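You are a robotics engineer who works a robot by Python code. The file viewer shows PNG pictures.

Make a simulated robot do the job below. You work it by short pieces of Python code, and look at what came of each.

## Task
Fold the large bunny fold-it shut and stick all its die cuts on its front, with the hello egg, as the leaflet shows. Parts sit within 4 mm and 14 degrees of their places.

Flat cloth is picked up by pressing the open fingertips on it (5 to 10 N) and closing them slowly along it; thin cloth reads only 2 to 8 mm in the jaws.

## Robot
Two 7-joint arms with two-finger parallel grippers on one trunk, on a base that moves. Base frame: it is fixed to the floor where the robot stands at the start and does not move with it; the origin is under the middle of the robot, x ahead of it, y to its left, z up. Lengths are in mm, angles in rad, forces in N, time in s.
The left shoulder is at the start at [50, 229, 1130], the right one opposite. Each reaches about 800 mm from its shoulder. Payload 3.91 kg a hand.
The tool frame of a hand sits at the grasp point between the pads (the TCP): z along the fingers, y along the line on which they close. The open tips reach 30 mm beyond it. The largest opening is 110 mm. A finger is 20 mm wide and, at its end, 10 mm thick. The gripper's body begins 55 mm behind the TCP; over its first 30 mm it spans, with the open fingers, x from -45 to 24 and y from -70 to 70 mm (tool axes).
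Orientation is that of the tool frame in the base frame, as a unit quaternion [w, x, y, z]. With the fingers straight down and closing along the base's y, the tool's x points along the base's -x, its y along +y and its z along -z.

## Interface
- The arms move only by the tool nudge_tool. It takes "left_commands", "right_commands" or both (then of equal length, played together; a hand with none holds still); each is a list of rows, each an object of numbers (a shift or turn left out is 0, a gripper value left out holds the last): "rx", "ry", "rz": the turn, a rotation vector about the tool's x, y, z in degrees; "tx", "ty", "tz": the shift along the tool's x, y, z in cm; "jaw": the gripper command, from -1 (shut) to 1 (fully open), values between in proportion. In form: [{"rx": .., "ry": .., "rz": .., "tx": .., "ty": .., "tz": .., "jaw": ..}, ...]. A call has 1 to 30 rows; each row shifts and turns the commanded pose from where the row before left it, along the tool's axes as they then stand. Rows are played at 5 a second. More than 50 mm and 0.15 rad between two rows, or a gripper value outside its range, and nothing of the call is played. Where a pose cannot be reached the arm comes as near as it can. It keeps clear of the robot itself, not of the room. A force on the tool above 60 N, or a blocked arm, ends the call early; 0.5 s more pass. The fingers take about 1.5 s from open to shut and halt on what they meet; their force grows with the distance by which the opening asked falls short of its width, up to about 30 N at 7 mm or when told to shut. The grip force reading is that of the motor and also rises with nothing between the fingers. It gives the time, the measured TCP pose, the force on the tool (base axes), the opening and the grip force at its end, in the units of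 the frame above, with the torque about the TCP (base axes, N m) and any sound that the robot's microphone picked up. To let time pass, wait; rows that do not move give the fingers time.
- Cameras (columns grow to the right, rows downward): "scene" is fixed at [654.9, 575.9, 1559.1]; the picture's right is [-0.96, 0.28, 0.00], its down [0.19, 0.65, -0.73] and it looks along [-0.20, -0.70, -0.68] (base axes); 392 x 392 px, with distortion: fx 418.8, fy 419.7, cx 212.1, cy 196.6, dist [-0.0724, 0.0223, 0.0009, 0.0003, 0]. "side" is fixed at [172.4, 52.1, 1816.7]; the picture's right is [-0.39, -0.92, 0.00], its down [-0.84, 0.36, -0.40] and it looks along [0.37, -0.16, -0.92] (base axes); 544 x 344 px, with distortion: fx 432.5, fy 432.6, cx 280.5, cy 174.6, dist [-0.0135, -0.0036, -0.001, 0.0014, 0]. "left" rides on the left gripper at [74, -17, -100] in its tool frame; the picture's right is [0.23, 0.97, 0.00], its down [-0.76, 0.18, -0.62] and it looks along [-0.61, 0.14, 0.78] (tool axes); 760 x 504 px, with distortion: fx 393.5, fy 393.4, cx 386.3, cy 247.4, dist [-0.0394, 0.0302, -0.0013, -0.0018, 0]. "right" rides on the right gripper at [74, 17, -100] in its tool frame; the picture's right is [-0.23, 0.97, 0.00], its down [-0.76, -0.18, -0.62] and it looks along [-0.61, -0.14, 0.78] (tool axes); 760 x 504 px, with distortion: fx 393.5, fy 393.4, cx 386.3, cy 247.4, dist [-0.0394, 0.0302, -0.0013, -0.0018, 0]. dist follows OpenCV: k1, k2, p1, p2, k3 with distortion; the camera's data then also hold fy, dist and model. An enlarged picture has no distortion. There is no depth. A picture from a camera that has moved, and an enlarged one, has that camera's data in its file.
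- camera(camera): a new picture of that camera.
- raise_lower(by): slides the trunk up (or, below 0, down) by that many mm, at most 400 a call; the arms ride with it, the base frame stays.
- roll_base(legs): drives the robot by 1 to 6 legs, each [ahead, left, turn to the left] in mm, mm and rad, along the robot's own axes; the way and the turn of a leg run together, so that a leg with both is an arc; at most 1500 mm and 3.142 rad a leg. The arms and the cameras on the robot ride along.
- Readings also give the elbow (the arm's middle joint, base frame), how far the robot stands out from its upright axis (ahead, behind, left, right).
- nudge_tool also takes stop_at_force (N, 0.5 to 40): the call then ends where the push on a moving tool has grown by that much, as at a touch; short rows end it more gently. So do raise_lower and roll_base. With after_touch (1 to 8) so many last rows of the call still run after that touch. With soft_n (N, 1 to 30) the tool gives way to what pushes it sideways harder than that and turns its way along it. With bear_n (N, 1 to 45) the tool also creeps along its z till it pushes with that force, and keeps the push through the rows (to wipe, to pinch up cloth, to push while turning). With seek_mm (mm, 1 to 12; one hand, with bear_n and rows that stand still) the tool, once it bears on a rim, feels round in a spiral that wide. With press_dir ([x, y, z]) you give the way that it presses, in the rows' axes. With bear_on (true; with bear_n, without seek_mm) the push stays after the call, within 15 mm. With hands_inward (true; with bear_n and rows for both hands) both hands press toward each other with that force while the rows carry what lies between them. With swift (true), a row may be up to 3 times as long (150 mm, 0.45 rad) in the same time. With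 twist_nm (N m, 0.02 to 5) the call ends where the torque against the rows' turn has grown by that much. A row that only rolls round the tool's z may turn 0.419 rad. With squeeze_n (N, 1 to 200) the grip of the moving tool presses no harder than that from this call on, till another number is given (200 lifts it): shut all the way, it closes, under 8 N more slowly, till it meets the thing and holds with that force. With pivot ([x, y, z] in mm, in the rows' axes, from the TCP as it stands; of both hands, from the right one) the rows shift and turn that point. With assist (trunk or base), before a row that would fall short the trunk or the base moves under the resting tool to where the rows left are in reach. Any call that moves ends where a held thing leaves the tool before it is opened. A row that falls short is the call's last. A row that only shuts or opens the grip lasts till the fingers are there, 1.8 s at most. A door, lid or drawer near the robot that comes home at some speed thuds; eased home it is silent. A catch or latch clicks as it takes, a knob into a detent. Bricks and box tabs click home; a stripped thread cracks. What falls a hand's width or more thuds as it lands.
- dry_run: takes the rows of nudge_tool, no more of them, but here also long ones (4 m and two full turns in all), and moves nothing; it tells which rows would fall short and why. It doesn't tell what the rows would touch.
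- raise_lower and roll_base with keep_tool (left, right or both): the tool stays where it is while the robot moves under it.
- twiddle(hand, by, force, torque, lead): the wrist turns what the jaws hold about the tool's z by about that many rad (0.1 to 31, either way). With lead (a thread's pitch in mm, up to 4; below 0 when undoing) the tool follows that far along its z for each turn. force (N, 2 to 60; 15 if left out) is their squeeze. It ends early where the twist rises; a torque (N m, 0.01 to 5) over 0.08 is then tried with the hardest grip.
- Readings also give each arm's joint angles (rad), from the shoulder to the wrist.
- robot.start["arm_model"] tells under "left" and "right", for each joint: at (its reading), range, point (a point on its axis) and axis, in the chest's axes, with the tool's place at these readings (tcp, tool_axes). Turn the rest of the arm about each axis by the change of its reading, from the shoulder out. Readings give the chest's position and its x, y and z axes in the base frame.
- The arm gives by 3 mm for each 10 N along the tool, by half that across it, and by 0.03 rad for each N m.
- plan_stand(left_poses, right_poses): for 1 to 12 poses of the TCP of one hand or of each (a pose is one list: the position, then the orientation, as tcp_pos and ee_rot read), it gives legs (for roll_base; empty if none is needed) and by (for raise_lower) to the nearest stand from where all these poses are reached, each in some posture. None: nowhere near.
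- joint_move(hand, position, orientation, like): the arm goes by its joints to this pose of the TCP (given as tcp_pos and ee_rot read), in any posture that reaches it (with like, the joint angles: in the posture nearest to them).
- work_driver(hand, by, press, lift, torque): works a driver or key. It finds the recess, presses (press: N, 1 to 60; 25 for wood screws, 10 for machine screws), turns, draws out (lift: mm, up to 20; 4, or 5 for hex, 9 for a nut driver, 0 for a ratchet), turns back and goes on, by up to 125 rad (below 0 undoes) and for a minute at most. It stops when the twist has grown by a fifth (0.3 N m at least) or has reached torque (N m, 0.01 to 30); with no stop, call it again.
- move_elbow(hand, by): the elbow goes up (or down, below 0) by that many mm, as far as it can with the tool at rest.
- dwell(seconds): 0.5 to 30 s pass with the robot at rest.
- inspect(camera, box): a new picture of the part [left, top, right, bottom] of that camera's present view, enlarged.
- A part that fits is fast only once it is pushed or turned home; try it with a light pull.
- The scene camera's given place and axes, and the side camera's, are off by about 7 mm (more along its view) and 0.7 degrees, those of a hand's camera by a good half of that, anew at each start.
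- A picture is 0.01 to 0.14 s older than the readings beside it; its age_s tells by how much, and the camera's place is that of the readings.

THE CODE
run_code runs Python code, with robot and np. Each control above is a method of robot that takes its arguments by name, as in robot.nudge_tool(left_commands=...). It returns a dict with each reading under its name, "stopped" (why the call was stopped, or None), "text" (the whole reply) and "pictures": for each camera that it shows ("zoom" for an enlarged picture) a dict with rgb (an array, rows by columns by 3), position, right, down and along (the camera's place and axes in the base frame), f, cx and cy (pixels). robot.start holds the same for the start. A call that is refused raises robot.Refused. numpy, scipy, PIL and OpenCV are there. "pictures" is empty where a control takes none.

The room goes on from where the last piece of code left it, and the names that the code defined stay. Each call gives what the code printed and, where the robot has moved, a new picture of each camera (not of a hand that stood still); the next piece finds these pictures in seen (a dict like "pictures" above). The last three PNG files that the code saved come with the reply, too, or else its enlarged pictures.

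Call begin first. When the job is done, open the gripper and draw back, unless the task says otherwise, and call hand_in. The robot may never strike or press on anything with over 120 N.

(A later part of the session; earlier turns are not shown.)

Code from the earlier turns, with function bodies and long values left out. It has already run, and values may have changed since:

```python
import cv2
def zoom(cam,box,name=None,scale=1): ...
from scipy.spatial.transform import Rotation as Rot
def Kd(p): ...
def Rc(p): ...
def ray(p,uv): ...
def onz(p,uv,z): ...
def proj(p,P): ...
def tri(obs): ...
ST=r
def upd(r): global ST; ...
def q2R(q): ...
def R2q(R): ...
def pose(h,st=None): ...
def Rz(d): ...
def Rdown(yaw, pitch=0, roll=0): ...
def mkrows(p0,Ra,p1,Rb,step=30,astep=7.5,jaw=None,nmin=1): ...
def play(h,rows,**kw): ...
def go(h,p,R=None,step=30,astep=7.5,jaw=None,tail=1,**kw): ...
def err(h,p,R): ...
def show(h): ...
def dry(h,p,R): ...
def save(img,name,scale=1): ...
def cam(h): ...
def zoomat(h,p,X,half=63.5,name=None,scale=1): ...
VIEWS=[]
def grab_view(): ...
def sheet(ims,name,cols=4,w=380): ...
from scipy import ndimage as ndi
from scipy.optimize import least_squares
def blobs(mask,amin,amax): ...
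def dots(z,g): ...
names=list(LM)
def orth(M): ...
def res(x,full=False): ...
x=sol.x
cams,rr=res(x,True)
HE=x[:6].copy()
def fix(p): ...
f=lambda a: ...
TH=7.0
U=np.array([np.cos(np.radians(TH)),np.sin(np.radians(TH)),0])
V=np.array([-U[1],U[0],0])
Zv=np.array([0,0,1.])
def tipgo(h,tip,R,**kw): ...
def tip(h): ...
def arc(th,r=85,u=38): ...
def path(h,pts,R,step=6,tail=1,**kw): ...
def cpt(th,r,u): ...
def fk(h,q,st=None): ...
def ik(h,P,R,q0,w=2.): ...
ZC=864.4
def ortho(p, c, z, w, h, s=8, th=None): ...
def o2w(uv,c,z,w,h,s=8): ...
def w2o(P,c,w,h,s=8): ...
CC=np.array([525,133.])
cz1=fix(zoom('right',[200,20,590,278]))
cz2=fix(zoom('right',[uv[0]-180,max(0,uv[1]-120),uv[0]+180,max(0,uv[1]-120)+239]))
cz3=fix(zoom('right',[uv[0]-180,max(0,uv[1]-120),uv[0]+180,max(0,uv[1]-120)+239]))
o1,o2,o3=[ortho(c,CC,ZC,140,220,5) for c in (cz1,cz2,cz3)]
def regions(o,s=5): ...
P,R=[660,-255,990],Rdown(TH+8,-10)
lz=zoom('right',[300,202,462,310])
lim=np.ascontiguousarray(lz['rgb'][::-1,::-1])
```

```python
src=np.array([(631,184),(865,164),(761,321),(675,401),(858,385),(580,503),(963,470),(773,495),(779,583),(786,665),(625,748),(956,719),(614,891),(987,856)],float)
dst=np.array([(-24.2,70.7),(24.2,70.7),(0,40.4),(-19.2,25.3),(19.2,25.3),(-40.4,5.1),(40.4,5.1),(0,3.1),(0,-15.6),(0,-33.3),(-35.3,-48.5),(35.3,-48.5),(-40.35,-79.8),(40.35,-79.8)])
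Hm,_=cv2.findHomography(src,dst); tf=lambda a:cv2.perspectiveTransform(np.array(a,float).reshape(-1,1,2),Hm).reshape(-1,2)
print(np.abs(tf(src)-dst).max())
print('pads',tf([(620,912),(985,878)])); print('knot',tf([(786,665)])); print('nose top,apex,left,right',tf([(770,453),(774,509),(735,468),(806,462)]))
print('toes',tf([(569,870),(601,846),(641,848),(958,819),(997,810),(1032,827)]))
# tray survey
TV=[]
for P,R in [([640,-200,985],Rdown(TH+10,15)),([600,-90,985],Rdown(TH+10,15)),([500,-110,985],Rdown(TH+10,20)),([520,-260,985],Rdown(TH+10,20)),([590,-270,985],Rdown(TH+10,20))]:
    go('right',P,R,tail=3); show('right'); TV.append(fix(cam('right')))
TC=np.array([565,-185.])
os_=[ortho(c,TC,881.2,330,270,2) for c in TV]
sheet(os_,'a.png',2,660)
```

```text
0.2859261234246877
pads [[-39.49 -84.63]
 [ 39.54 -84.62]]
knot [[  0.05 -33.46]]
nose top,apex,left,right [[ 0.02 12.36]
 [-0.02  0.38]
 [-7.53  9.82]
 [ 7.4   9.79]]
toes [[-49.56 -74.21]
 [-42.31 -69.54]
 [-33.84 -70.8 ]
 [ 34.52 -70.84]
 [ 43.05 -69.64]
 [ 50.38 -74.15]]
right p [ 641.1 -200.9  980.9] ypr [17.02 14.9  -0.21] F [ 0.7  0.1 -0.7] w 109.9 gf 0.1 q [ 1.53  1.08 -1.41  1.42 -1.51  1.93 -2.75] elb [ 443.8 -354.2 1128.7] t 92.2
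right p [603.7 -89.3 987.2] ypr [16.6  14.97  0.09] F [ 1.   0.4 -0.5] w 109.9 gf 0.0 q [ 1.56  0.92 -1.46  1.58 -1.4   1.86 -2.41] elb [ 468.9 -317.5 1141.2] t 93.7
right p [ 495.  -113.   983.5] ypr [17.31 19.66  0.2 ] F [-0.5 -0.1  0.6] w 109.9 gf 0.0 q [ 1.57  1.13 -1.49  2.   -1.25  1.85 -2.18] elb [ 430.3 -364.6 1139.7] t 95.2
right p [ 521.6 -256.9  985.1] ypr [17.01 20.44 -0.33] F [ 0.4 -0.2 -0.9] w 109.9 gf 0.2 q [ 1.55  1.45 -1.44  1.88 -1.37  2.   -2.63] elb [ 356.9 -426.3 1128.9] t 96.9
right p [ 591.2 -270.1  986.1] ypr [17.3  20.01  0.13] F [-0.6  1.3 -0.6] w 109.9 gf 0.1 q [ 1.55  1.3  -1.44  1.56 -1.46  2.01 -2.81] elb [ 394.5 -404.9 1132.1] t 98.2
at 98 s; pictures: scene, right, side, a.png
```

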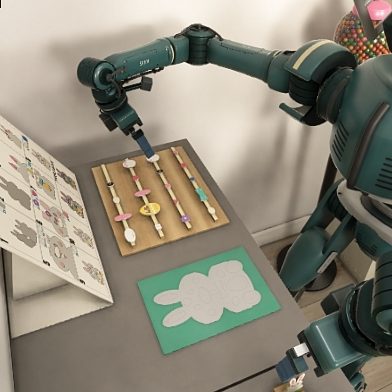

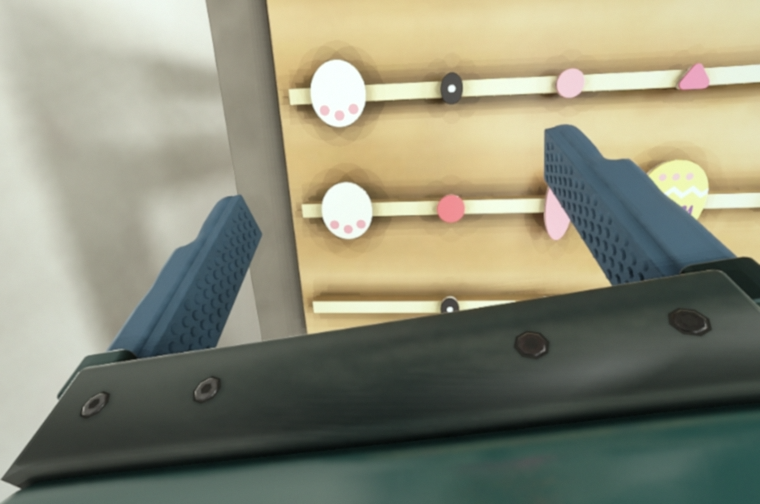

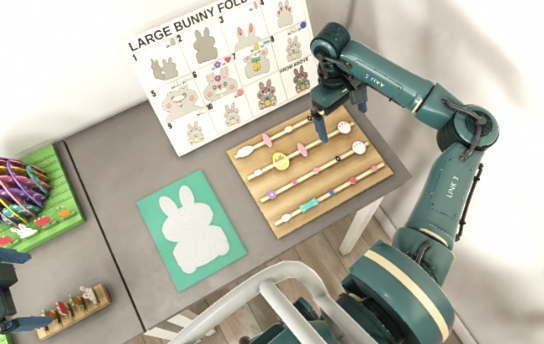

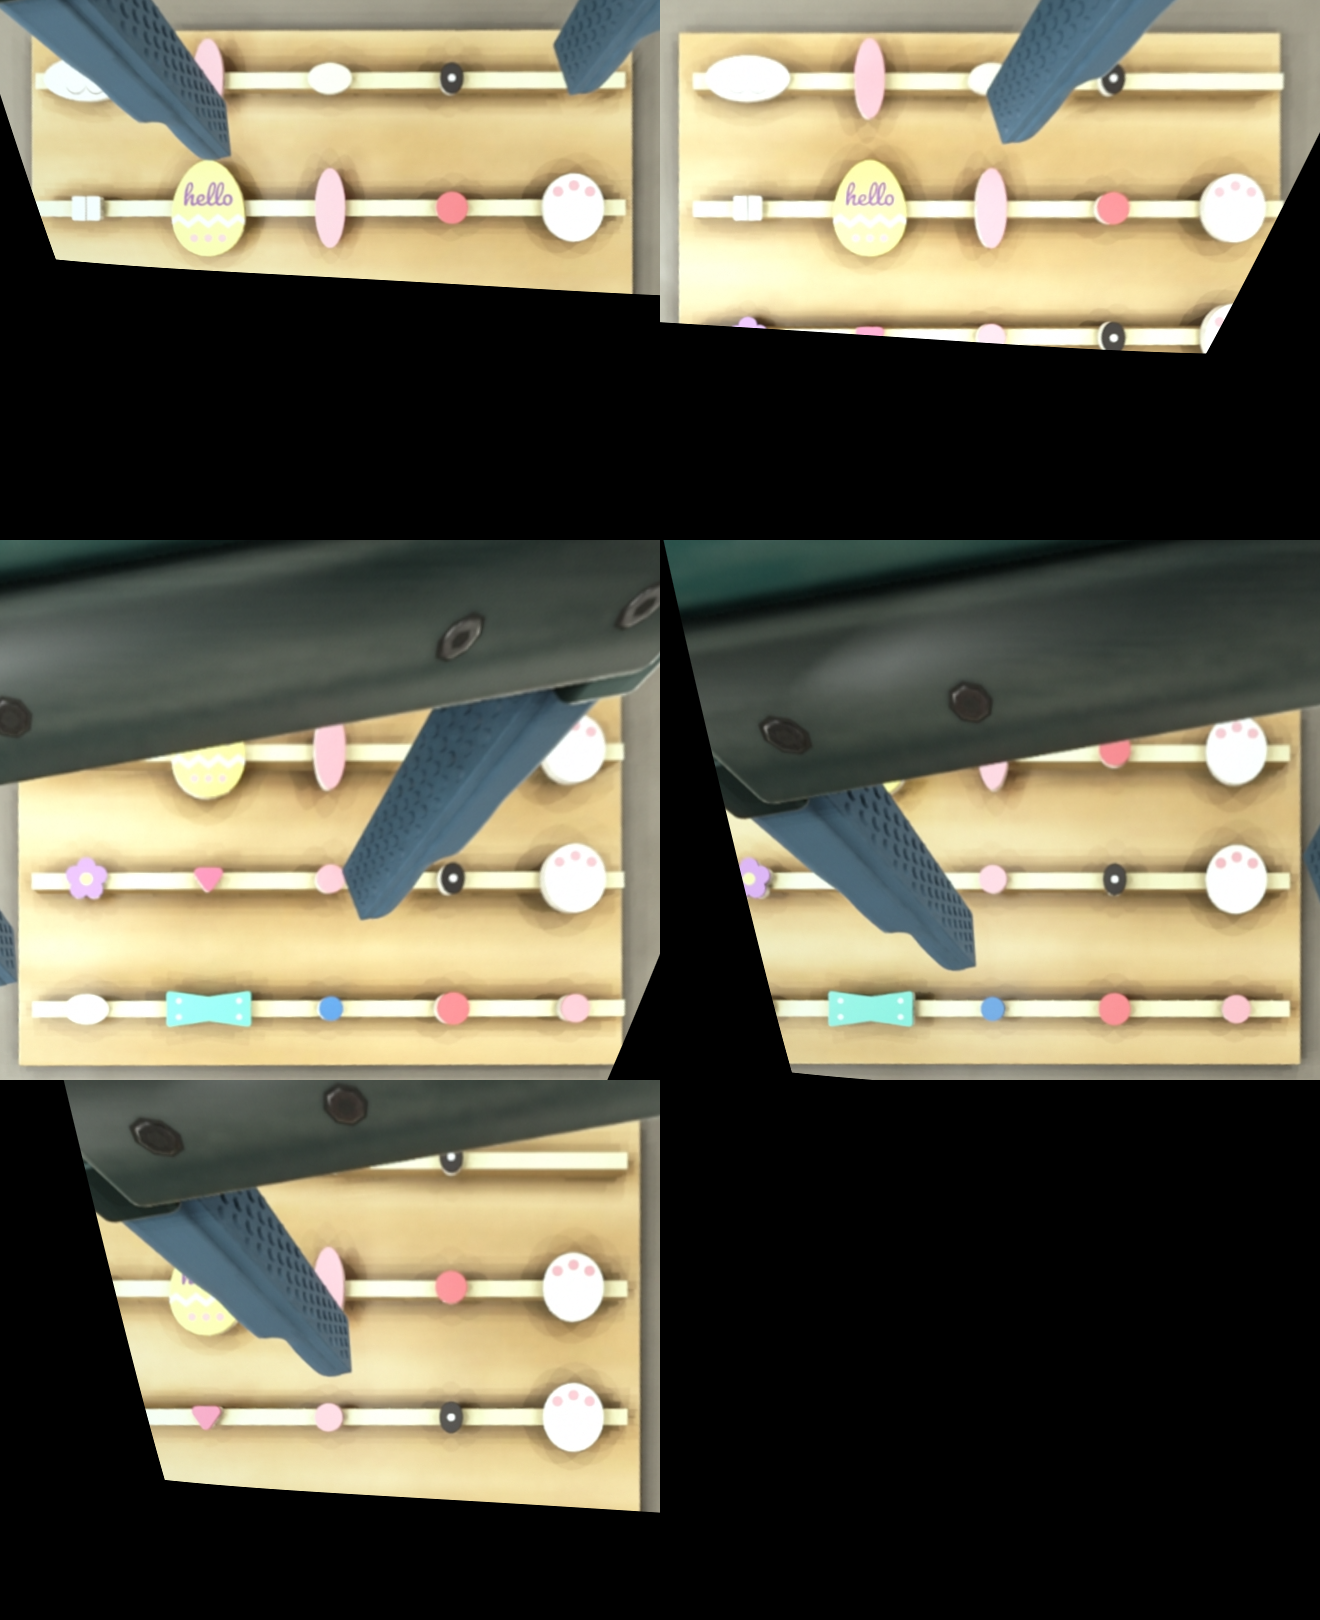

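```python
ZT=881.2
def slot(r,c,z=ZT): return o2w([87+121.9*c,78.5+130*r],TC,z,330,270,2)
C0=np.array([CC[0],CC[1],ZC])-0.75*V
def cardpt(X,Y,z=ZC): 
    p=C0+Y*U-X*V; p[2]=z; return p
jw=lambda w: w/55.-1
# constant hand-eye
Ts=[];Rs=[]
for v,(o,R) in zip(VIEWS,cams):
    pp,Rt=v['pose']; Ts.append(Rt.T@(o-pp)); Rs.append(Rt.T@R)
T_TC=np.mean(Ts,0); R_TC=orth(np.mean(Rs,0)); print(T_TC)
def toolcam(p):
    q=dict(p); q['position']=T_TC; q['right'],q['down'],q['along']=R_TC.T; return q
def camtool(p):
    # tool pose implied by (fixed) camera pose
    R=Rc(p)@R_TC.T; return p['position']-R@T_TC,R
s=slot(0,1); print(s)
R=Rdown(TH)
tipgo('right',s+60*Zv,R,jaw=jw(36)); tipgo('right',s+15*Zv,R,step=12,tail=3); show('right'); print(tip('right')-s)
def pinkc(z,c,zz,w=50,h=60):
    o=ortho(z,c,zz,w,h,8); im=cv2.GaussianBlur(o,(0,0),1).astype(int); m=(im[...,0]-im[...,1]>25)&(im[...,2]>im[...,1]-10)
    n,lab,st,ce=cv2.connectedComponentsWithStats(m.astype(np.uint8)); i=1+np.argmax(st[1:,4]); return o2w(ce[i],c,zz,w,h,8),o
def zs(X,half=110):
    p=fix(cam('right')); return fix(zoomat('right',p,X,half))
log=[]
for d in [(0,0),(1,0),(1,0),(-1,0),(-1,0),(0,1),(0,1),(0,-1),(0,-1),(4,0),(-4,0)]:
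    play('right',[{'tx':d[0]/10,'ty':d[1]/10},{'tx':0.},{'tx':0.}])
    z=zs(s); c,o=pinkc(z,s,ZT); tp,Rt=camtool(z)
    print(d,'part in tool',Rt.T@(c-tp),'part world-s',c-s,'tcp',ST['right_tcp_pos'],'camtcp',tp)
save(z['rgb'],'a.png'); save(o,'b.png')
```

```text
[  71.98   15.11 -101.19]
[ 652.44 -113.51  881.2 ]
right p [ 652.3 -114.2  925.6] ypr [ 6.65 -0.22 -0.13] F [-0.1  0.4  1. ] w 36.3 gf 0.0 q [ 1.46  1.02 -1.47  1.6  -1.63  1.57 -2.34] elb [ 451.6 -340.9 1113.3] t 101.4
[-0.02 -0.74 14.4 ]
(0, 0) part in tool [-0.98  0.93 43.62] part world-s [ 0.34 -0.48  0.  ] tcp [652.2, -114.1, 925.8] camtcp [ 651.76 -114.99  924.81]
(1, 0) part in tool [-2.15  0.41 44.19] part world-s [ 0.   -0.42  0.  ] tcp [650.5, -113.2, 925.0] camtcp [ 650.15 -114.56  925.38]
(1, 0) part in tool [-3.23  0.03 44.33] part world-s [ 0.61 -0.11  0.  ] tcp [650.3, -114.1, 924.9] camtcp [ 649.67 -114.02  925.52]
(-1, 0) part in tool [-1.99  0.69 43.81] part world-s [0.56 0.23 0.  ] tcp [651.1, -114.5, 925.5] camtcp [ 650.95 -114.21  925.  ]
(-1, 0) part in tool [-0.63  1.08 42.99] part world-s [-0.38  0.61  0.  ] tcp [653.1, -114.0, 925.2] camtcp [ 651.35 -113.99  924.19]
(0, 1) part in tool [-1.73 -0.38 44.08] part world-s [ 0.77 -0.28  0.  ] tcp [651.8, -113.4, 925.3] camtcp [ 651.24 -113.62  925.27]
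(0, 1) part in tool [-1.4  -1.28 44.16] part world-s [1.   0.67 0.  ] tcp [652.2, -111.9, 924.5] camtcp [ 651.71 -111.73  925.35]
(0, -1) part in tool [-1.68 -0.53 43.13] part world-s [-0.29 -0.24  0.  ] tcp [651.3, -114.0, 923.7] camtcp [ 650.2  -113.39  924.32]
(0, -1) part in tool [-0.27  1.04 41.29] part world-s [-1.89  1.38  0.  ] tcp [652.4, -113.9, 923.2] camtcp [ 650.31 -113.21  922.49]
(4, 0) part in tool [-4.55  1.12 42.47] part world-s [0.95 0.58 0.  ] tcp [649.1, -114.2, 924.6] camtcp [ 648.76 -114.63  923.64]
(-4, 0) part in tool [-1.38  1.45 42.41] part world-s [-0.11  0.23  0.  ] tcp [651.8, -115.3, 924.6] camtcp [ 650.96 -114.92  923.61]
at 109 s; pictures: scene, right, side, a.png, b.png
```

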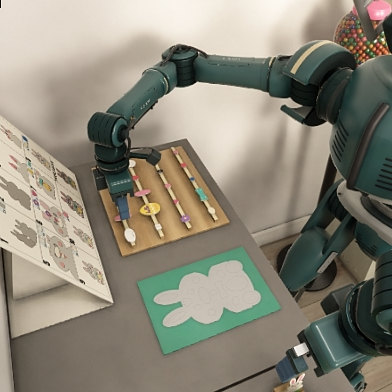

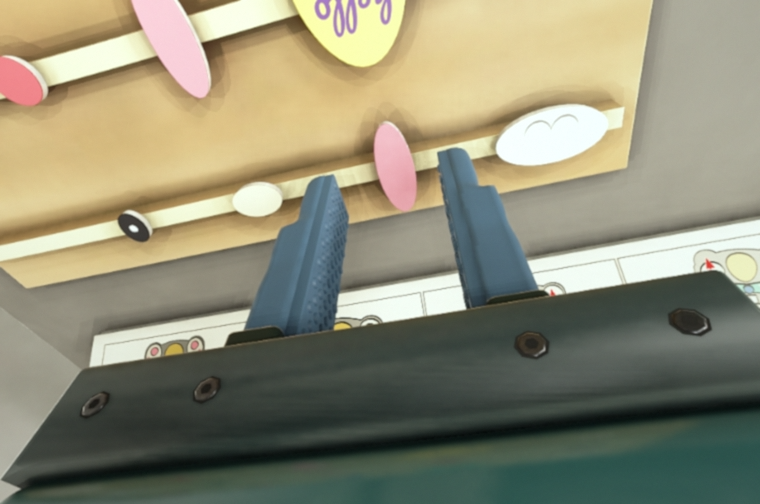

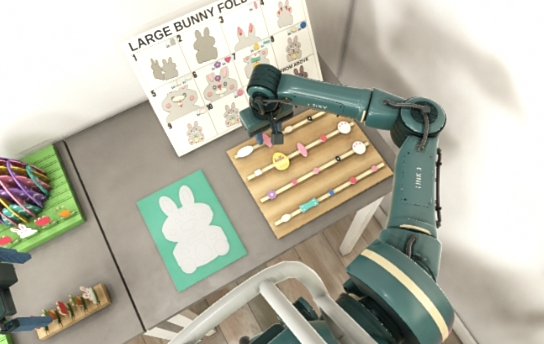

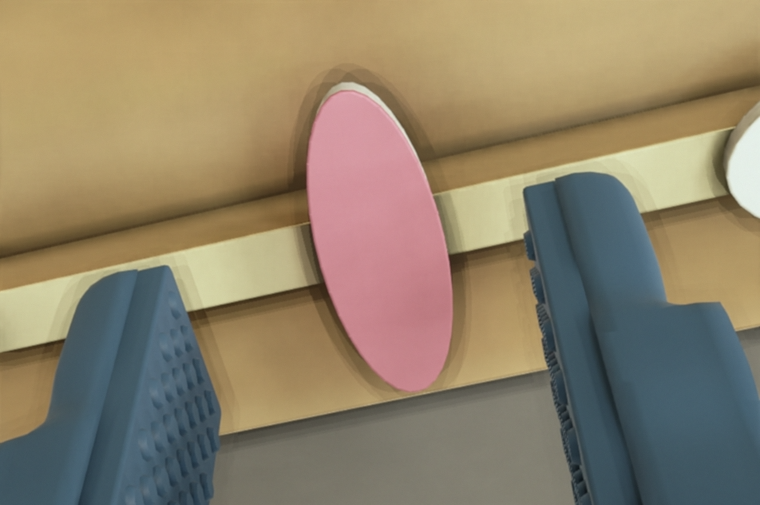

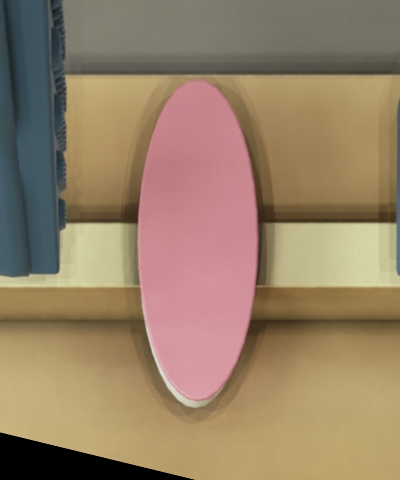

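```python
zt=toolcam(z)
print(onz(zt,[(524,187),(168,266),(220,425)],30))
play('right',[{'tx':-0.1,'ty':0.1},{'tz':0.4},{'tz':0.4},{'tz':0.2},{'tx':0.}]); show('right')
r=play('right',[{'tz':0.06}]*16,stop_at_force=3); show('right'); print(tip('right'))
r=play('right',[{'tz':0.0}]*3); show('right'); print(tip('right'))
z=zs(s); c,o=pinkc(z,s,ZT); tp,Rt=camtool(z); print('part in tool',Rt.T@(c-tp),tp)
save(z['rgb'],'a.png')
```

```text
[[  8.85  18.68  30.  ]
 [  8.63 -20.24  30.  ]
 [-12.71 -20.78  30.  ]]
right p [ 651.4 -114.1  915.3] ypr [ 6.65 -0.11 -0.12] F [ 0.4 -0.1 -0.1] w 36.3 gf 0.1 q [ 1.44  1.01 -1.48  1.6  -1.65  1.55 -2.34] elb [ 453.5 -341.  1107.1] t 110.3
right p [ 652.1 -112.3  905.8] ypr [ 6.65 -0.11 -0.01] F [-1.8 -0.2  0.7] w 36.3 gf 0.0 q [ 1.42  1.01 -1.48  1.59 -1.66  1.54 -2.34] elb [ 453.6 -337.7 1107.8] t 113.7
[ 652.16 -112.3   875.8 ]
right p [ 652.2 -112.3  905.8] ypr [ 6.65 -0.11 -0.01] F [-1.7 -0.7  2.1] w 36.3 gf 0.0 q [ 1.42  1.01 -1.48  1.59 -1.66  1.54 -2.34] elb [ 453.6 -337.7 1107.8] t 114.4
[ 652.26 -112.3   875.8 ]
part in tool [-0.71 -0.68 25.14] [ 652.37 -112.99  906.33]
at 114 s; pictures: scene, right, side, a.png
```

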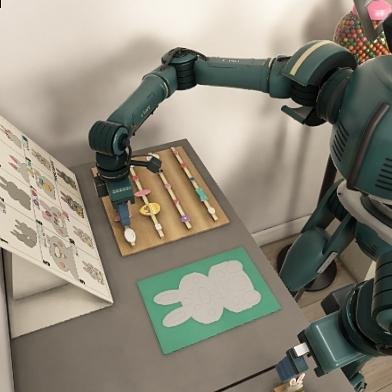

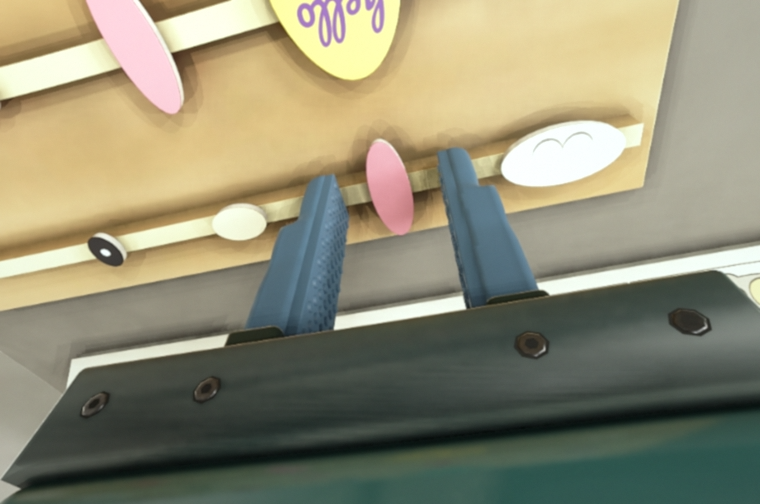

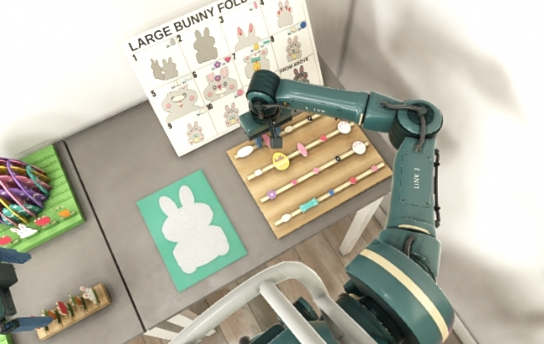

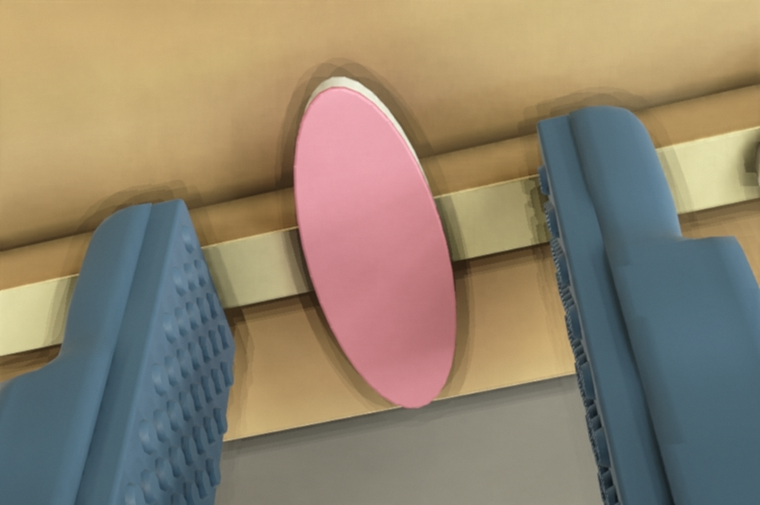

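```python
for i in range(3):
    r=play('right',[{'tz':0.05},{'tz':0.},{'tz':0.},{'tz':0.}]); print(tip('right'),ST['right_force'],ST['right_wrist_torque'])
    z=zs(s); zt=toolcam(z); c,o=pinkc(z,s,ZT); tp,Rt=camtool(z); print('   part in tool',Rt.T@(c-tp),tp)
    if ST['right_force'][2]>6: break
save(z['rgb'],'a.png')
```

```text
[ 652.34 -112.39  875.8 ] [0.4, 1.0, 3.1] [0.02, 0.01, -0.01]
   part in tool [-0.2  -0.54 24.24] [ 652.36 -111.59  905.44]
[ 652.32 -112.29  875.8 ] [-3.2, 0.3, 6.4] [0.04, 0.07, 0.0]
   part in tool [-0.25 -0.55 24.33] [ 651.48 -112.78  905.53]
at 116 s; pictures: scene, side, a.png
```

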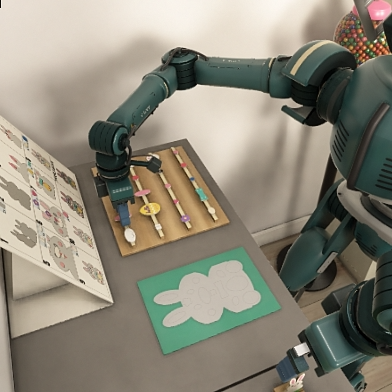

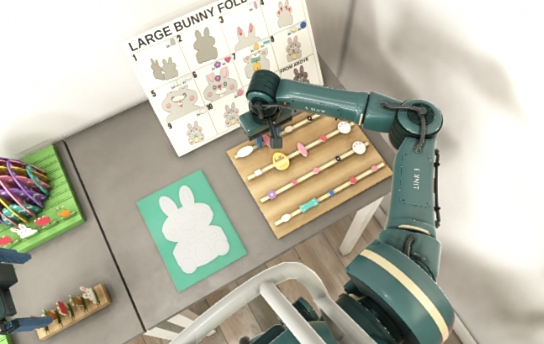

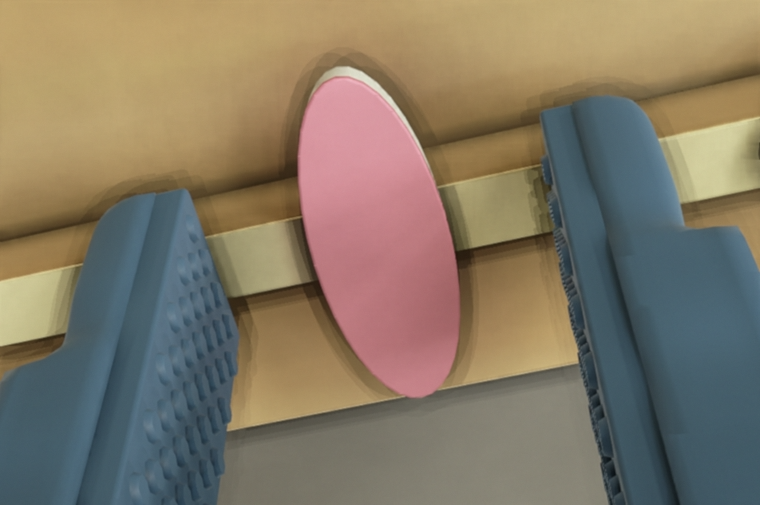

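```python
play('right',[{'tz':-0.1},{'tz':-0.06},{'tz':0.},{'tz':0.}]); print(tip('right'),ST['right_force'])
HE_old=HE.copy()
def res2(x):
    L=x[6:6+3*len(names)].reshape(-1,3); return np.r_[res(x),(L[3:,2].mean()-878.9)/0.3]
sol=least_squares(res2,x,loss='linear'); x2=sol.x; cams,rr=res(x2,True); print(rr.std(),x2[:6],HE_old)
HE=x2[:6].copy()
def unfix(p):
    q=dict(p); R=Rc(p)@Rot.from_rotvec(np.radians(HE_old[3:])).as_matrix().T; q['position']=p['position']-R@HE_old[:3]; q['right'],q['down'],q['along']=R.T; return q
Ts=[];Rs=[]
for v,(o,R) in zip(VIEWS,cams):
    pp,Rt=v['pose']; Ts.append(Rt.T@(o-pp)); Rs.append(Rt.T@R)
T_TC=np.mean(Ts,0); R_TC=orth(np.mean(Rs,0)); print(T_TC)
cz1,cz2,cz3=[fix(unfix(c)) for c in (cz1,cz2,cz3)]; TV=[fix(unfix(c)) for c in TV]
o1,o2,o3=[ortho(c,CC,ZC,140,220,5) for c in (cz1,cz2,cz3)]
for o in (o1,o2,o3): print(regions(o)[:,:5])
ZT=878.9
for c in TV:
    for (r_,c_) in [(1,3),(3,3),(1,2)]:
        try:
            s_=slot(r_,c_,ZT); uv=proj(c,s_)
            if 20<uv[0]<740 and 20<uv[1]<270: 
                d=pinkc(c,s_,ZT)[0]-s_; print(r_,c_,-d@V,d@U)
        except Exception as e: pass
```

```text
[ 652.28 -112.39  875.8 ] [-0.3, -0.1, 2.0]
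0.08162045960475613 [-0.97  0.54  1.87  0.03 -0.21  0.11] [-0.97  1.58  0.99  0.07 -0.19  0.12]
[ 72.19  15.21 -99.86]
[[  0.06  39.45  17.62  17.57 136.05]
 [ 19.15  24.38  13.85  10.09  90.09]
 [-19.03  24.31  13.84  10.14  89.94]
 [  0.1    2.22  39.87  20.03   0.12]
 [ 40.29   4.32  14.09  14.07 145.49]
 [-40.1    4.18  14.12  13.98 179.  ]
 [  0.1  -16.38  14.    11.89   0.77]
 [  0.2  -33.99  49.11  15.3    0.09]
 [-34.99 -49.14  20.08  13.05 155.05]
 [ 35.33 -49.04  20.05  12.98  25.3 ]]
[[  1.12   2.53  39.88  20.06 179.95]
 [-39.07   4.59  14.14  13.98 175.93]
 [ 41.28   4.52  14.07  13.95   6.82]
 [  1.12 -16.09  14.1   11.74   1.19]
 [  1.03 -33.68  49.03  15.28 179.96]
 [-34.08 -48.72  20.07  13.06 155.02]
 [ 36.22 -48.8   20.03  13.02  25.38]
 [  1.07 -69.83  45.96  34.43  89.99]
 [-39.11 -79.91  32.07  28.21 102.96]
 [ 41.2  -79.94  32.    28.16  77.11]]
[[-22.58  69.8   37.78  13.21 100.23]
 [ 25.56  69.82  37.76  13.14  79.86]
 [  1.47  39.67  17.7   17.68  79.89]
 [-17.59  24.64  14.05  10.24  90.04]
 [ 20.54  24.61  13.97  10.2   89.96]
 [ 41.62   4.52  14.17  14.07   0.09]]
1 3 -0.26662561576355903 0.31560960591134607
1 2 -0.264260175098561 0.235777417630133
1 3 0.7512171025829028 0.04148842988672233
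1 2 2.1710701981050953 13.270618001722761
3 3 0.7731312904017495 -0.22085447181082302
3 3 0.9465342614204957 -0.46846865621873574
1 3 -0.9313534924770839 0.7117077834748919
1 2 0.06958941715940725 7.3693435501387725
at 117 s; pictures: scene, side
```

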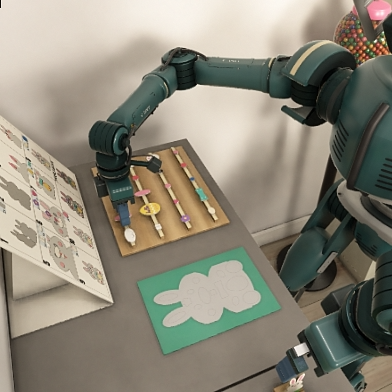

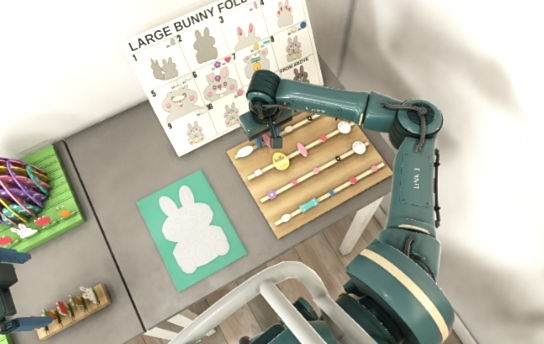

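```python
C0=np.array([CC[0],CC[1],ZC])-0.9*V
play('right',[{'tz':-0.1},{'tz':0.},{'tz':0.}]); print(tip('right'),ST['right_force'])
r=play('right',[{'jaw':jw(22)}]+[{'jaw':-1}]*1+[{'tz':0.}]*4,squeeze_n=8); print(r['text'][-600:]); show('right')
za=zs(s)
r=play('right',[{'tz':-0.1}]*3+[{'tz':-0.4}]*3+[{'tz':-1.0}]*2+[{'tz':0.}]); show('right')
zb=fix(zoom('right',[280,110,500,256]))
sheet([za['rgb'],zb['rgb']],'a.png',2,700)
```

```text
[ 652.28 -112.39  875.8 ] [1.5, 0.1, 3.6]
003, -0.06, 0.998, 0.002]
right_force: [0.0, 1.0, 2.0]
right_mean force: [0.09, 0.4, 1.4]
right_wrist_torque: [0.0, 0.0, -0.03]
right_width: 14.5
right_gripper_force: 5.6
right_joint angles: [1.419, 1.012, -1.477, 1.599, -1.655, 1.534, -2.34]
right_elbow: [454.1, -339.1, 1109.4]
right joints allow a turn about the tool's z of: [5.236, -0.524]
trunk travel left (down, up): [-350.0, 153.0]
robot x, y, heading: [79.8, 39.4, 0.332]
stands out: [539.0, 295.0, 513.0, 544.0]
chest position: [78.4, 40.1, 1132.8]
chest axes: [[0.9449, 0.3273, 0.0002], [-0.3273, 0.9449, -0.0002], [-0.0002, 0.0001, 1.0]]
right p [ 651.1 -111.5  905.1] ypr [ 6.88 -0.36  0.21] F [0. 1. 2.] w 14.5 gf 5.6 q [ 1.42  1.01 -1.48  1.6  -1.66  1.53 -2.34] elb [ 454.1 -339.1 1109.4] t 120.8
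right p [ 652.8 -112.5  942.3] ypr [ 6.77 -0.34 -0.02] F [ 0.3 -1.   0.5] w 14.5 gf 6.2 q [ 1.48  1.01 -1.44  1.6  -1.62  1.61 -2.34] elb [ 455.4 -339.2 1116.7] t 122.8
at 123 s; pictures: scene, right, side, a.png
```

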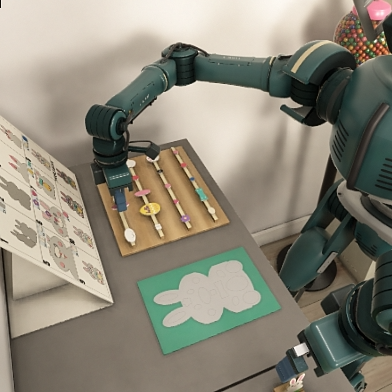

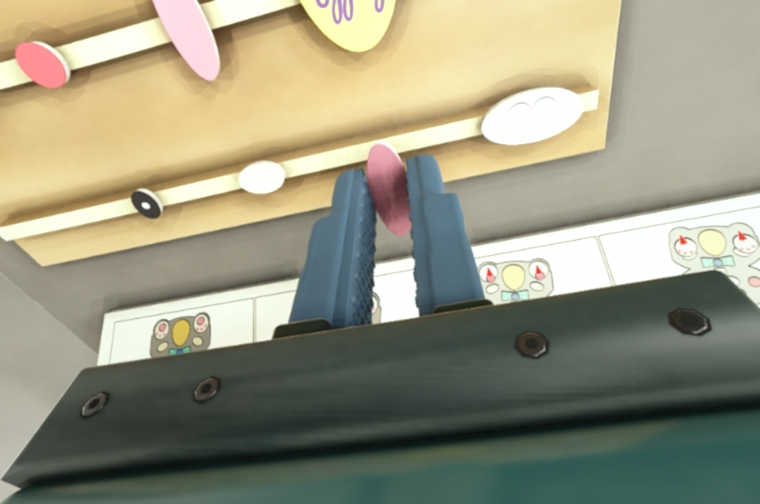

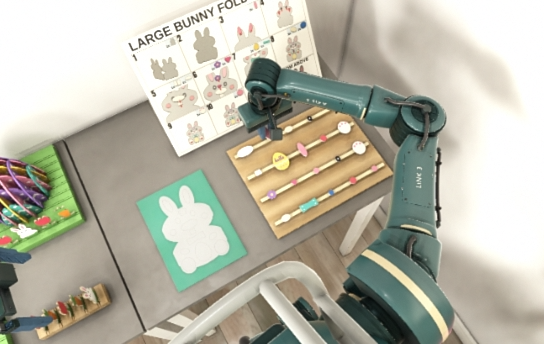

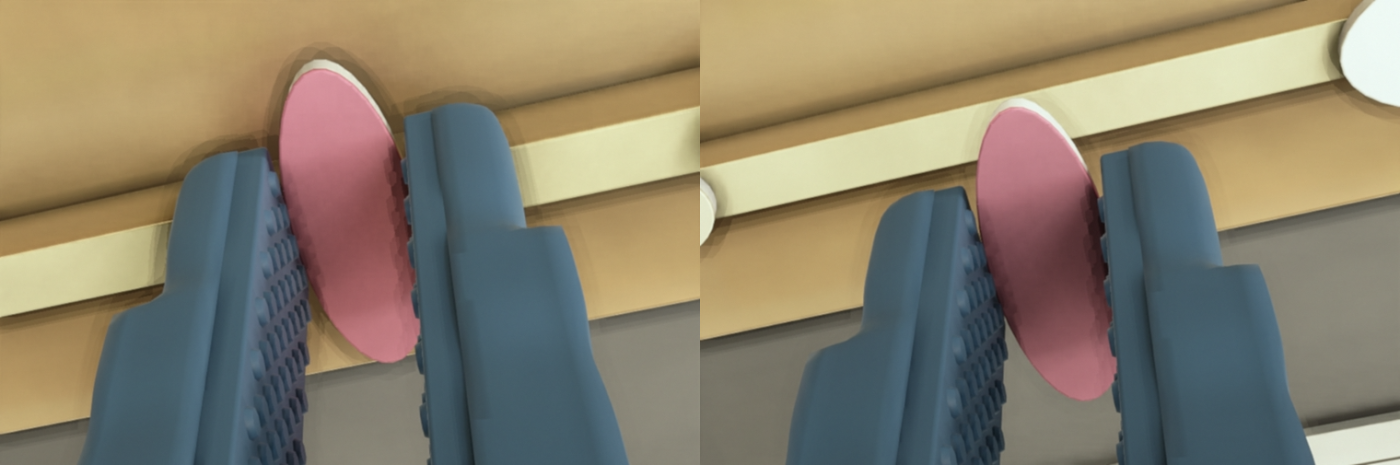

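```python
from scipy.spatial import cKDTree
def edgepts(o,w,h,s):
    im=cv2.GaussianBlur(o,(0,0),1).astype(float)+1; r,g,b=im[...,0],im[...,1],im[...,2]
    gr=(g-r)/(g+r)
    green=(gr>0.16)&(g>b*1.08)&(g>50); card=(np.abs(gr)<0.06)&(np.abs(b-g)/(b+g)<0.08)&(g>85)
    k=int(1.2*s); ker=cv2.getStructuringElement(cv2.MORPH_ELLIPSE,(2*k+1,2*k+1))
    op=lambda m:cv2.morphologyEx(m.astype(np.uint8),cv2.MORPH_OPEN,ker)
    near=(cv2.dilate(op(green),ker)>0)&(cv2.dilate(op(card),ker)>0)
    m=(gr>0.11).astype(np.uint8); e=(m!=cv2.erode(m,np.ones((3,3))))|(m!=cv2.dilate(m,np.ones((3,3))))
    yy,xx=np.nonzero(e&near); return np.c_[(xx+.5)/s-w/2,h/2-(yy+.5)/s]
REF=np.vstack([edgepts(o,140,220,5)-np.array(d) for o,d in ((o1,(0.1,-0.18)),(o2,(1.1,0.12)),(o3,(1.48,0.07)))])
REF=REF[(np.abs(REF[:,0])<63)&(np.abs(REF[:,1])<103)]
TREE=cKDTree(REF)
nn=TREE.query(REF,k=40)[1]; REFM=REF[nn].mean(1); dd=REF[nn]-REFM[:,None]; REFN=np.linalg.eigh(np.einsum('nki,nkj->nij',dd,dd))[1][:,:,0]
def toXY(P): d=np.array(P)[...,:2]-C0[:2]; return np.stack([-d@V[:2],d@U[:2]],-1)
def register(p,verbose=False):
    # returns copy of camera p with pose corrected so that the card is where the map says
    o=ortho(p,C0,ZC,140,220,4); E=edgepts(o,140,220,4); E=E[TREE.query(E)[0]<4][::2]
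    n0=toXY(p['position']); Hh=p['position'][2]-ZC; y=np.zeros(4)
    if len(E)<60: print('few edge pts',len(E)); return p,np.zeros(4)
    def tr(y):
        a=np.radians(y[3]); M=np.array([[np.cos(a),-np.sin(a)],[np.sin(a),np.cos(a)]]); return n0+y[:2]+((E-n0)@M.T)*(1+y[2]/Hh)
    for it in range(5):
        j=TREE.query(tr(y))[1]
        y=least_squares(lambda y:np.r_[((tr(y)-REFM[j])*REFN[j]).sum(1)/0.2*np.sqrt(40/len(E)),y/np.array([1.,1.,0.7,0.3])],y,loss='soft_l1',f_scale=0.5).x
    rs=((tr(y)-REFM[j])*REFN[j]).sum(1)
    if verbose: print('reg',y,'n',len(E),'mad',round(float(np.median(np.abs(rs))),2))
    return applyreg(p,y),y
def applyreg(p,y):
    q=dict(p); q['position']=p['position']-y[0]*V+y[1]*U+y[2]*Zv; R=Rz(y[3])@Rc(p); q['right'],q['down'],q['along']=R.T; return q
def ell(a,b,n=120):
    t=np.linspace(0,2*np.pi,n,endpoint=False); return np.c_[a*np.cos(t),b*np.sin(t)]
def rot2(d):
    a=np.radians(d); return np.array([[np.cos(a),-np.sin(a)],[np.sin(a),np.cos(a)]])
tgt=cardpt(-24.1,69.75)
R=Rdown(TH+10)
tipgo('right',tip('right')+20*Zv,Rdown(TH)); tipgo('right',tgt+60*Zv,R,step=25); tipgo('right',tgt+12*Zv,R,step=12,tail=2); show('right')
p=fix(cam('right')); q,y=register(p,True)
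z=applyreg(fix(zoom('right',[260,90,520,262])),y); tp,Rt=camtool(z); zp=tp[2]-26.8
c,o=pinkc(z,tp,zp); print('part',toXY(c),'tool',toXY(tp),tp[2]-30-ZC, 'in tool',Rt.T@(c-tp))
save(z['rgb'],'a.png'); save(ortho(q,C0,ZC,140,220,3),'b.png')
```

```text
right p [592.5 165.4 904.9] ypr [16.91 -0.24  0.08] F [0.4 0.1 0.4] w 14.5 gf 6.0 q [ 1.45  0.28 -1.51  1.3  -1.7   1.56 -2.08] elb [ 508.5 -126.4 1098.8] t 128.0
reg [-0.59  0.81  0.51 -0.14] n 1301 mad 0.15
part [-23.57  71.91] tool [-24.36  70.76] 9.95433313778392 in tool [-0.9  -1.05 26.8 ]
at 128 s; pictures: scene, right, side, a.png, b.png
```

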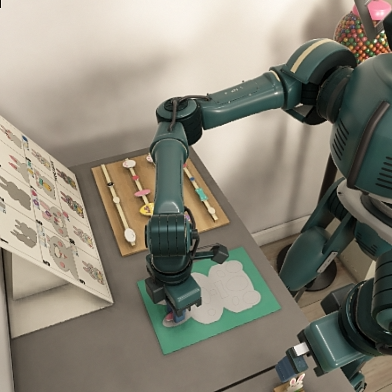

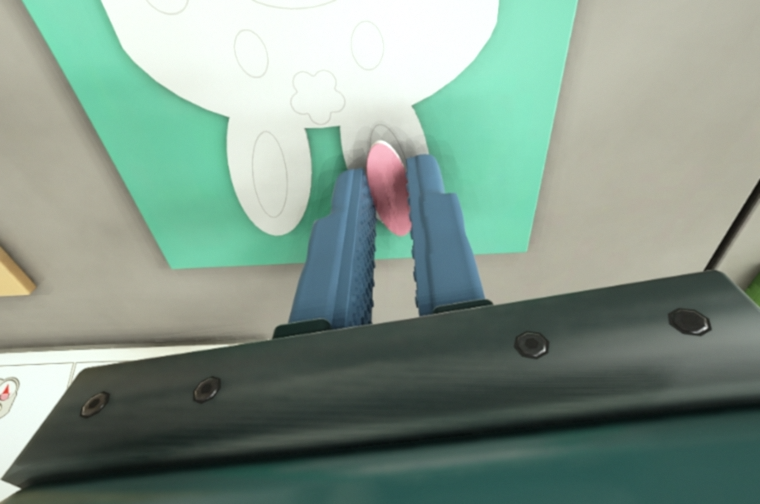

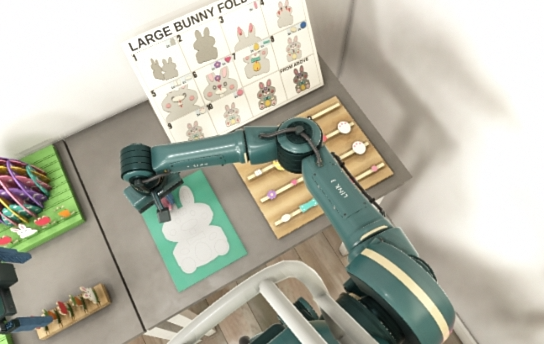

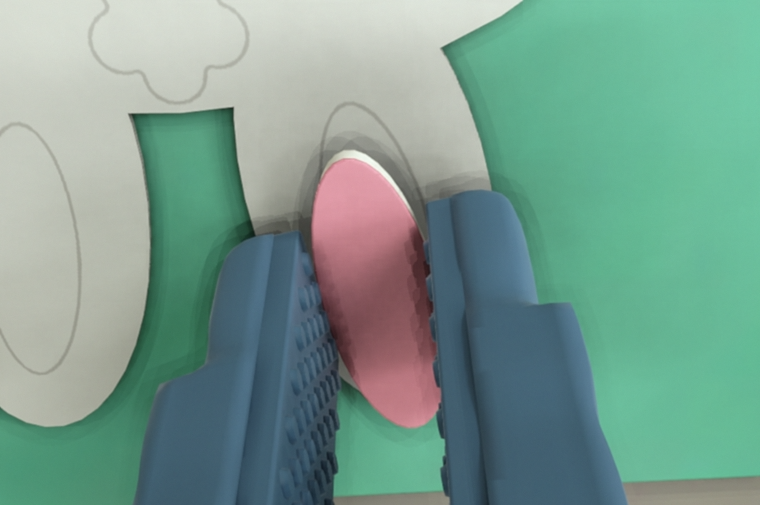

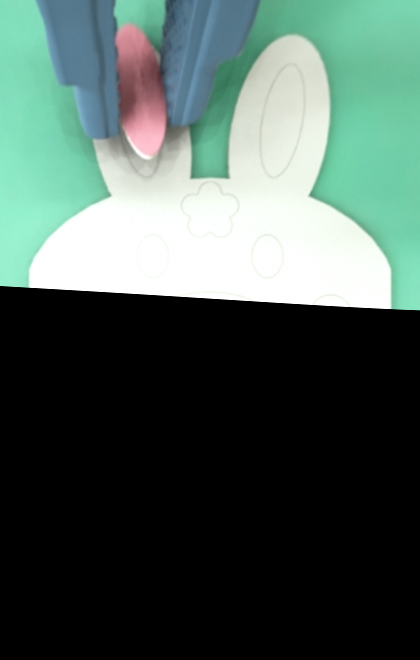

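```python
def rel(h,d,step=4,tail=2,dR=None,**kw):
    p,R=pose(h); Rb=R if dR is None else dR@R
    return play(h,mkrows(p,R,p+np.array(d,float),Rb,step)+[{'tx':0.}]*tail,**kw)
def locate(verbose=True):
    p=fix(cam('right')); q,y=register(p,verbose); tp,Rt=camtool(q); return tp,Rt,q,y
def servo(XY,off,hz,zs_=ZC,tol=0.5,n=3):
    # bring the point off (tool frame) over XY with the tips hz above surface zs_
    for i in range(n):
        tp,Rt,q,y=locate(False); pt=tp+Rt@np.array(off); d=cardpt(*XY)-pt; d[2]=zs_+hz-(tp[2]-30)
        print(' servo err XY',toXY(pt)-np.array(XY),'h',round(tp[2]-30-zs_,1),'reg',y)
        if np.linalg.norm(d[:2])<tol and abs(d[2])<1.5: break
        rel('right',d)
    return q,y
def overlay(z,pts3,col=(255,0,0)):
    im=z['rgb'].copy()
    for P in pts3:
        for u in proj(z,P)[::2]: cv2.circle(im,(int(round(u[0])),int(round(u[1]))),1,col,-1)
    return im
def shape3(sh,XY,ang,z): 
    s2=sh@rot2(ang).T+np.array(XY); return np.array([cardpt(a,b,z) for a,b in s2])
XY=(-24.1,69.75); off=(-0.9,-0.7,26.8)
q,y=servo(XY,off,3.5)
r=play('right',[{'tz':0.07}]*14,stop_at_force=3); show('right'); print(tip('right'))
r=play('right',[{'tz':0.}]*5,bear_n=6); show('right'); print(tip('right'))
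tp,Rt,q,y=locate(); z1=applyreg(fix(zoom('right',[260,90,520,262])),y)
r=play('right',[{'jaw':jw(21)}]+[{'tz':0.}]*2); show('right')
r=play('right',[{'tz':-0.2}]*2+[{'tz':-0.5}]*3+[{'tz':0.}]); show('right')
tp,Rt,q,y=locate(); z2=applyreg(fix(zoom('right',[260,60,520,232])),y)
print('placed',toXY(pinkc(z2,cardpt(*XY),ZC+3.2)[0])-XY)
sheet([overlay(zz,[shape3(ell(7.5,20),XY,10,ZC+3.2)]) for zz in (z1,z2)],'a.png',2,700)
```

```text
servo err XY [0.19 2.1 ] h 10.0 reg [-0.6   0.8   0.56 -0.15]
 servo err XY [-0.41 -0.87] h 3.2 reg [-0.35  1.68 -0.08 -0.14]
 servo err XY [ 0.83 -0.1 ] h 3.5 reg [-0.98  0.79  0.25 -0.13]
STOPPED stopped in row 11 (right hand): the force on the tool changed by as much as was asked; the commanded pose now lies on the row's line, as far along as the tool got
right p [589.4 166.  893.4] ypr [16.91 -0.24  0.08] F [1.1 0.3 0.7] w 14.5 gf 6.0 q [ 1.43  0.28 -1.52  1.31 -1.71  1.54 -2.08] elb [ 509.7 -126.8 1094.6] t 133.0
[589.51 166.08 863.4 ]
right p [589.3 166.  893.3] ypr [16.91 -0.24  0.08] F [-0.7 -1.   6.3] w 14.5 gf 6.1 q [ 1.43  0.28 -1.52  1.31 -1.71  1.54 -2.08] elb [ 509.7 -126.8 1094.6] t 134.1
[589.41 166.08 863.3 ]
reg [-0.45  0.58 -0.64 -0.08] n 1347 mad 0.14
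right p [589.3 166.  893.5] ypr [16.91 -0.24  0.08] F [-0.9  0.3 -0.8] w 21.3 gf 0.2 q [ 1.43  0.28 -1.52  1.31 -1.71  1.54 -2.08] elb [ 509.7 -126.8 1094.6] t 135.5
right p [589.5 164.8 909.3] ypr [16.79 -0.24  0.08] F [ 0.  -0.5  1. ] w 21.3 gf 0.0 q [ 1.46  0.28 -1.51  1.32 -1.69  1.57 -2.07] elb [ 509.2 -125.6 1100.4] t 136.9
reg [-1.85  0.55  0.34 -0.01] n 1426 mad 0.14
placed [-0.4  -0.39]
at 137 s; pictures: scene, right, side, a.png
```

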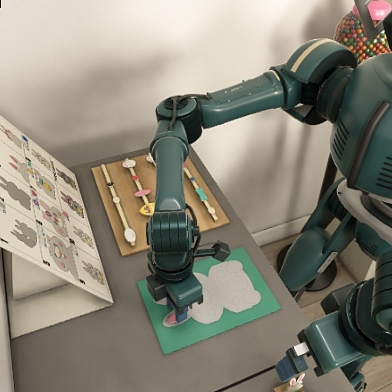

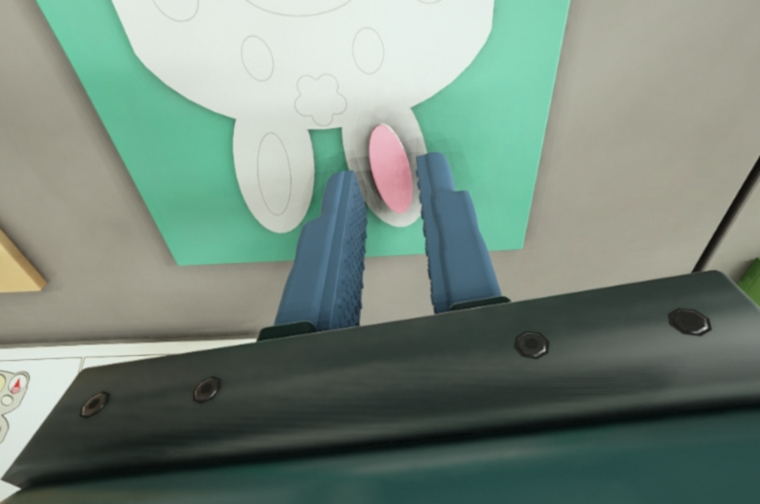

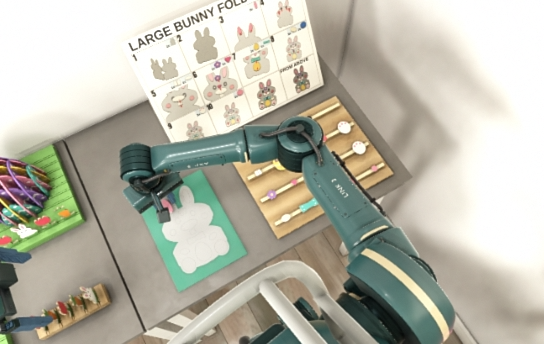

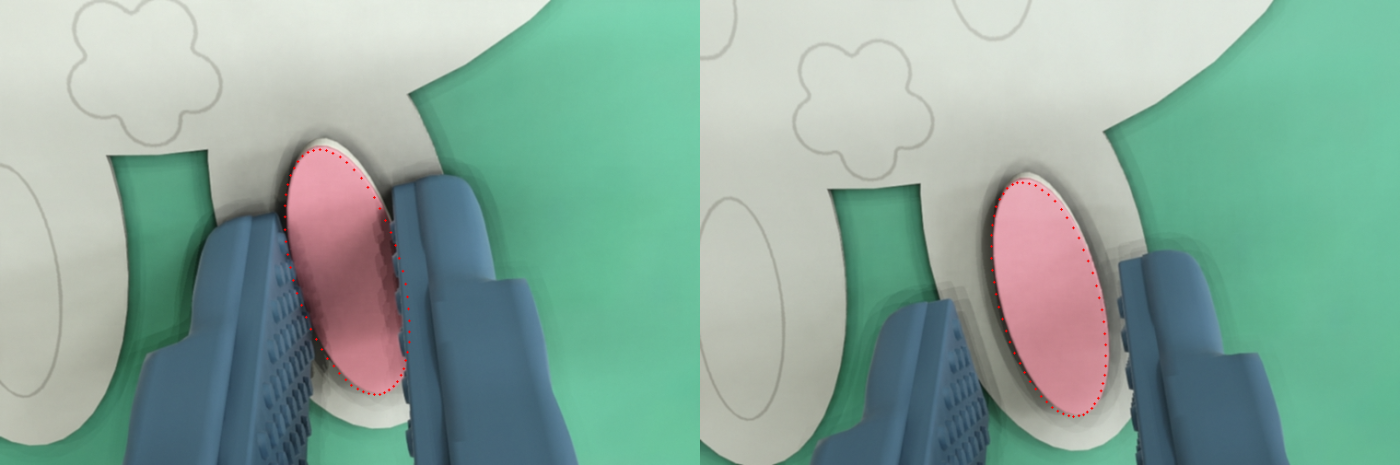

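```python
def extra(r):
    keys=('clock','left_','right_','right joints','left joints','trunk','robot x','stands out','chest')
    return [l for l in r['text'].split('\n') if not l.startswith(keys)]
r=play('right',[{'jaw':-1}]+[{'tz':0.}]*2); show('right')
q,y=servo(XY,(0,-0.7,30),4,ZC+3.2,tol=1.2,n=1)
r=play('right',[{'tz':0.07}]*14,stop_at_force=3); show('right'); print(tip('right'),extra(r))
r=play('right',[{'tz':0.}]*12,bear_n=12); show('right'); print(tip('right'),extra(r))
tp,Rt,q,y=locate(); print(tp[2]-30-ZC)
r=play('right',[{'tz':-0.2}]*2+[{'tz':-0.5}]*3+[{'tz':0.}]); show('right'); print(extra(r))
r=play('right',[{'jaw':jw(26)}])
tp,Rt,q,y=locate(); z2=applyreg(fix(zoom('right',[260,60,520,232])),y)
print('placed',toXY(pinkc(z2,cardpt(*XY),ZC+3.2)[0])-XY)
save(overlay(z2,[shape3(ell(7.5,20),XY,10,ZC+3.2)]),'a.png')
```

```text
right p [589.5 164.8 909.6] ypr [17.36 -0.13  0.1 ] F [-0.8  0.   0.1] w 1.2 gf 0.1 q [ 1.46  0.28 -1.51  1.32 -1.69  1.57 -2.08] elb [ 509.2 -125.6 1100.4] t 138.4
 servo err XY [ 0.12 -1.56] h 12.8 reg [ 0.75  0.15 -0.41  0.06]
STOPPED stopped in row 8 (right hand): the force on the tool changed by as much as was asked; the commanded pose now lies on the row's line, as far along as the tool got
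right p [590.5 164.9 897.6] ypr [17.36 -0.13  0.1 ] F [1.6 0.3 1.2] w 1.2 gf 0.1 q [ 1.44  0.28 -1.52  1.3  -1.7   1.55 -2.09] elb [ 508.2 -122.8 1096.5] t 141.5
[590.55 164.97 867.6 ] ["stopped in row 8 (right hand): the force on the tool changed by as much as was asked; the commanded pose now lies on the row's line, as far along as the tool got"]
right p [590.7 164.9 897.3] ypr [17.13 -0.36  0.06] F [-1.  -2.5 11.4] w 1.1 gf 0.1 q [ 1.44  0.28 -1.52  1.3  -1.7   1.54 -2.09] elb [ 508.2 -122.8 1096.5] t 144.1
[590.87 164.99 867.3 ] []
reg [-2.43  0.82  0.36  0.05] n 1372 mad 0.15
3.0999610601650147
right p [592.2 166.5 910.4] ypr [17.25 -0.15  0.21] F [ 0.3  0.  -0.1] w 1.2 gf 0.0 q [ 1.46  0.28 -1.51  1.3  -1.69  1.57 -2.09] elb [ 509.8 -123.2 1103.7] t 145.4
[]
reg [-1.34  1.9  -0.41 -0.04] n 1526 mad 0.14
placed [-0.52 -0.37]
at 146 s; pictures: scene, right, side, a.png
```

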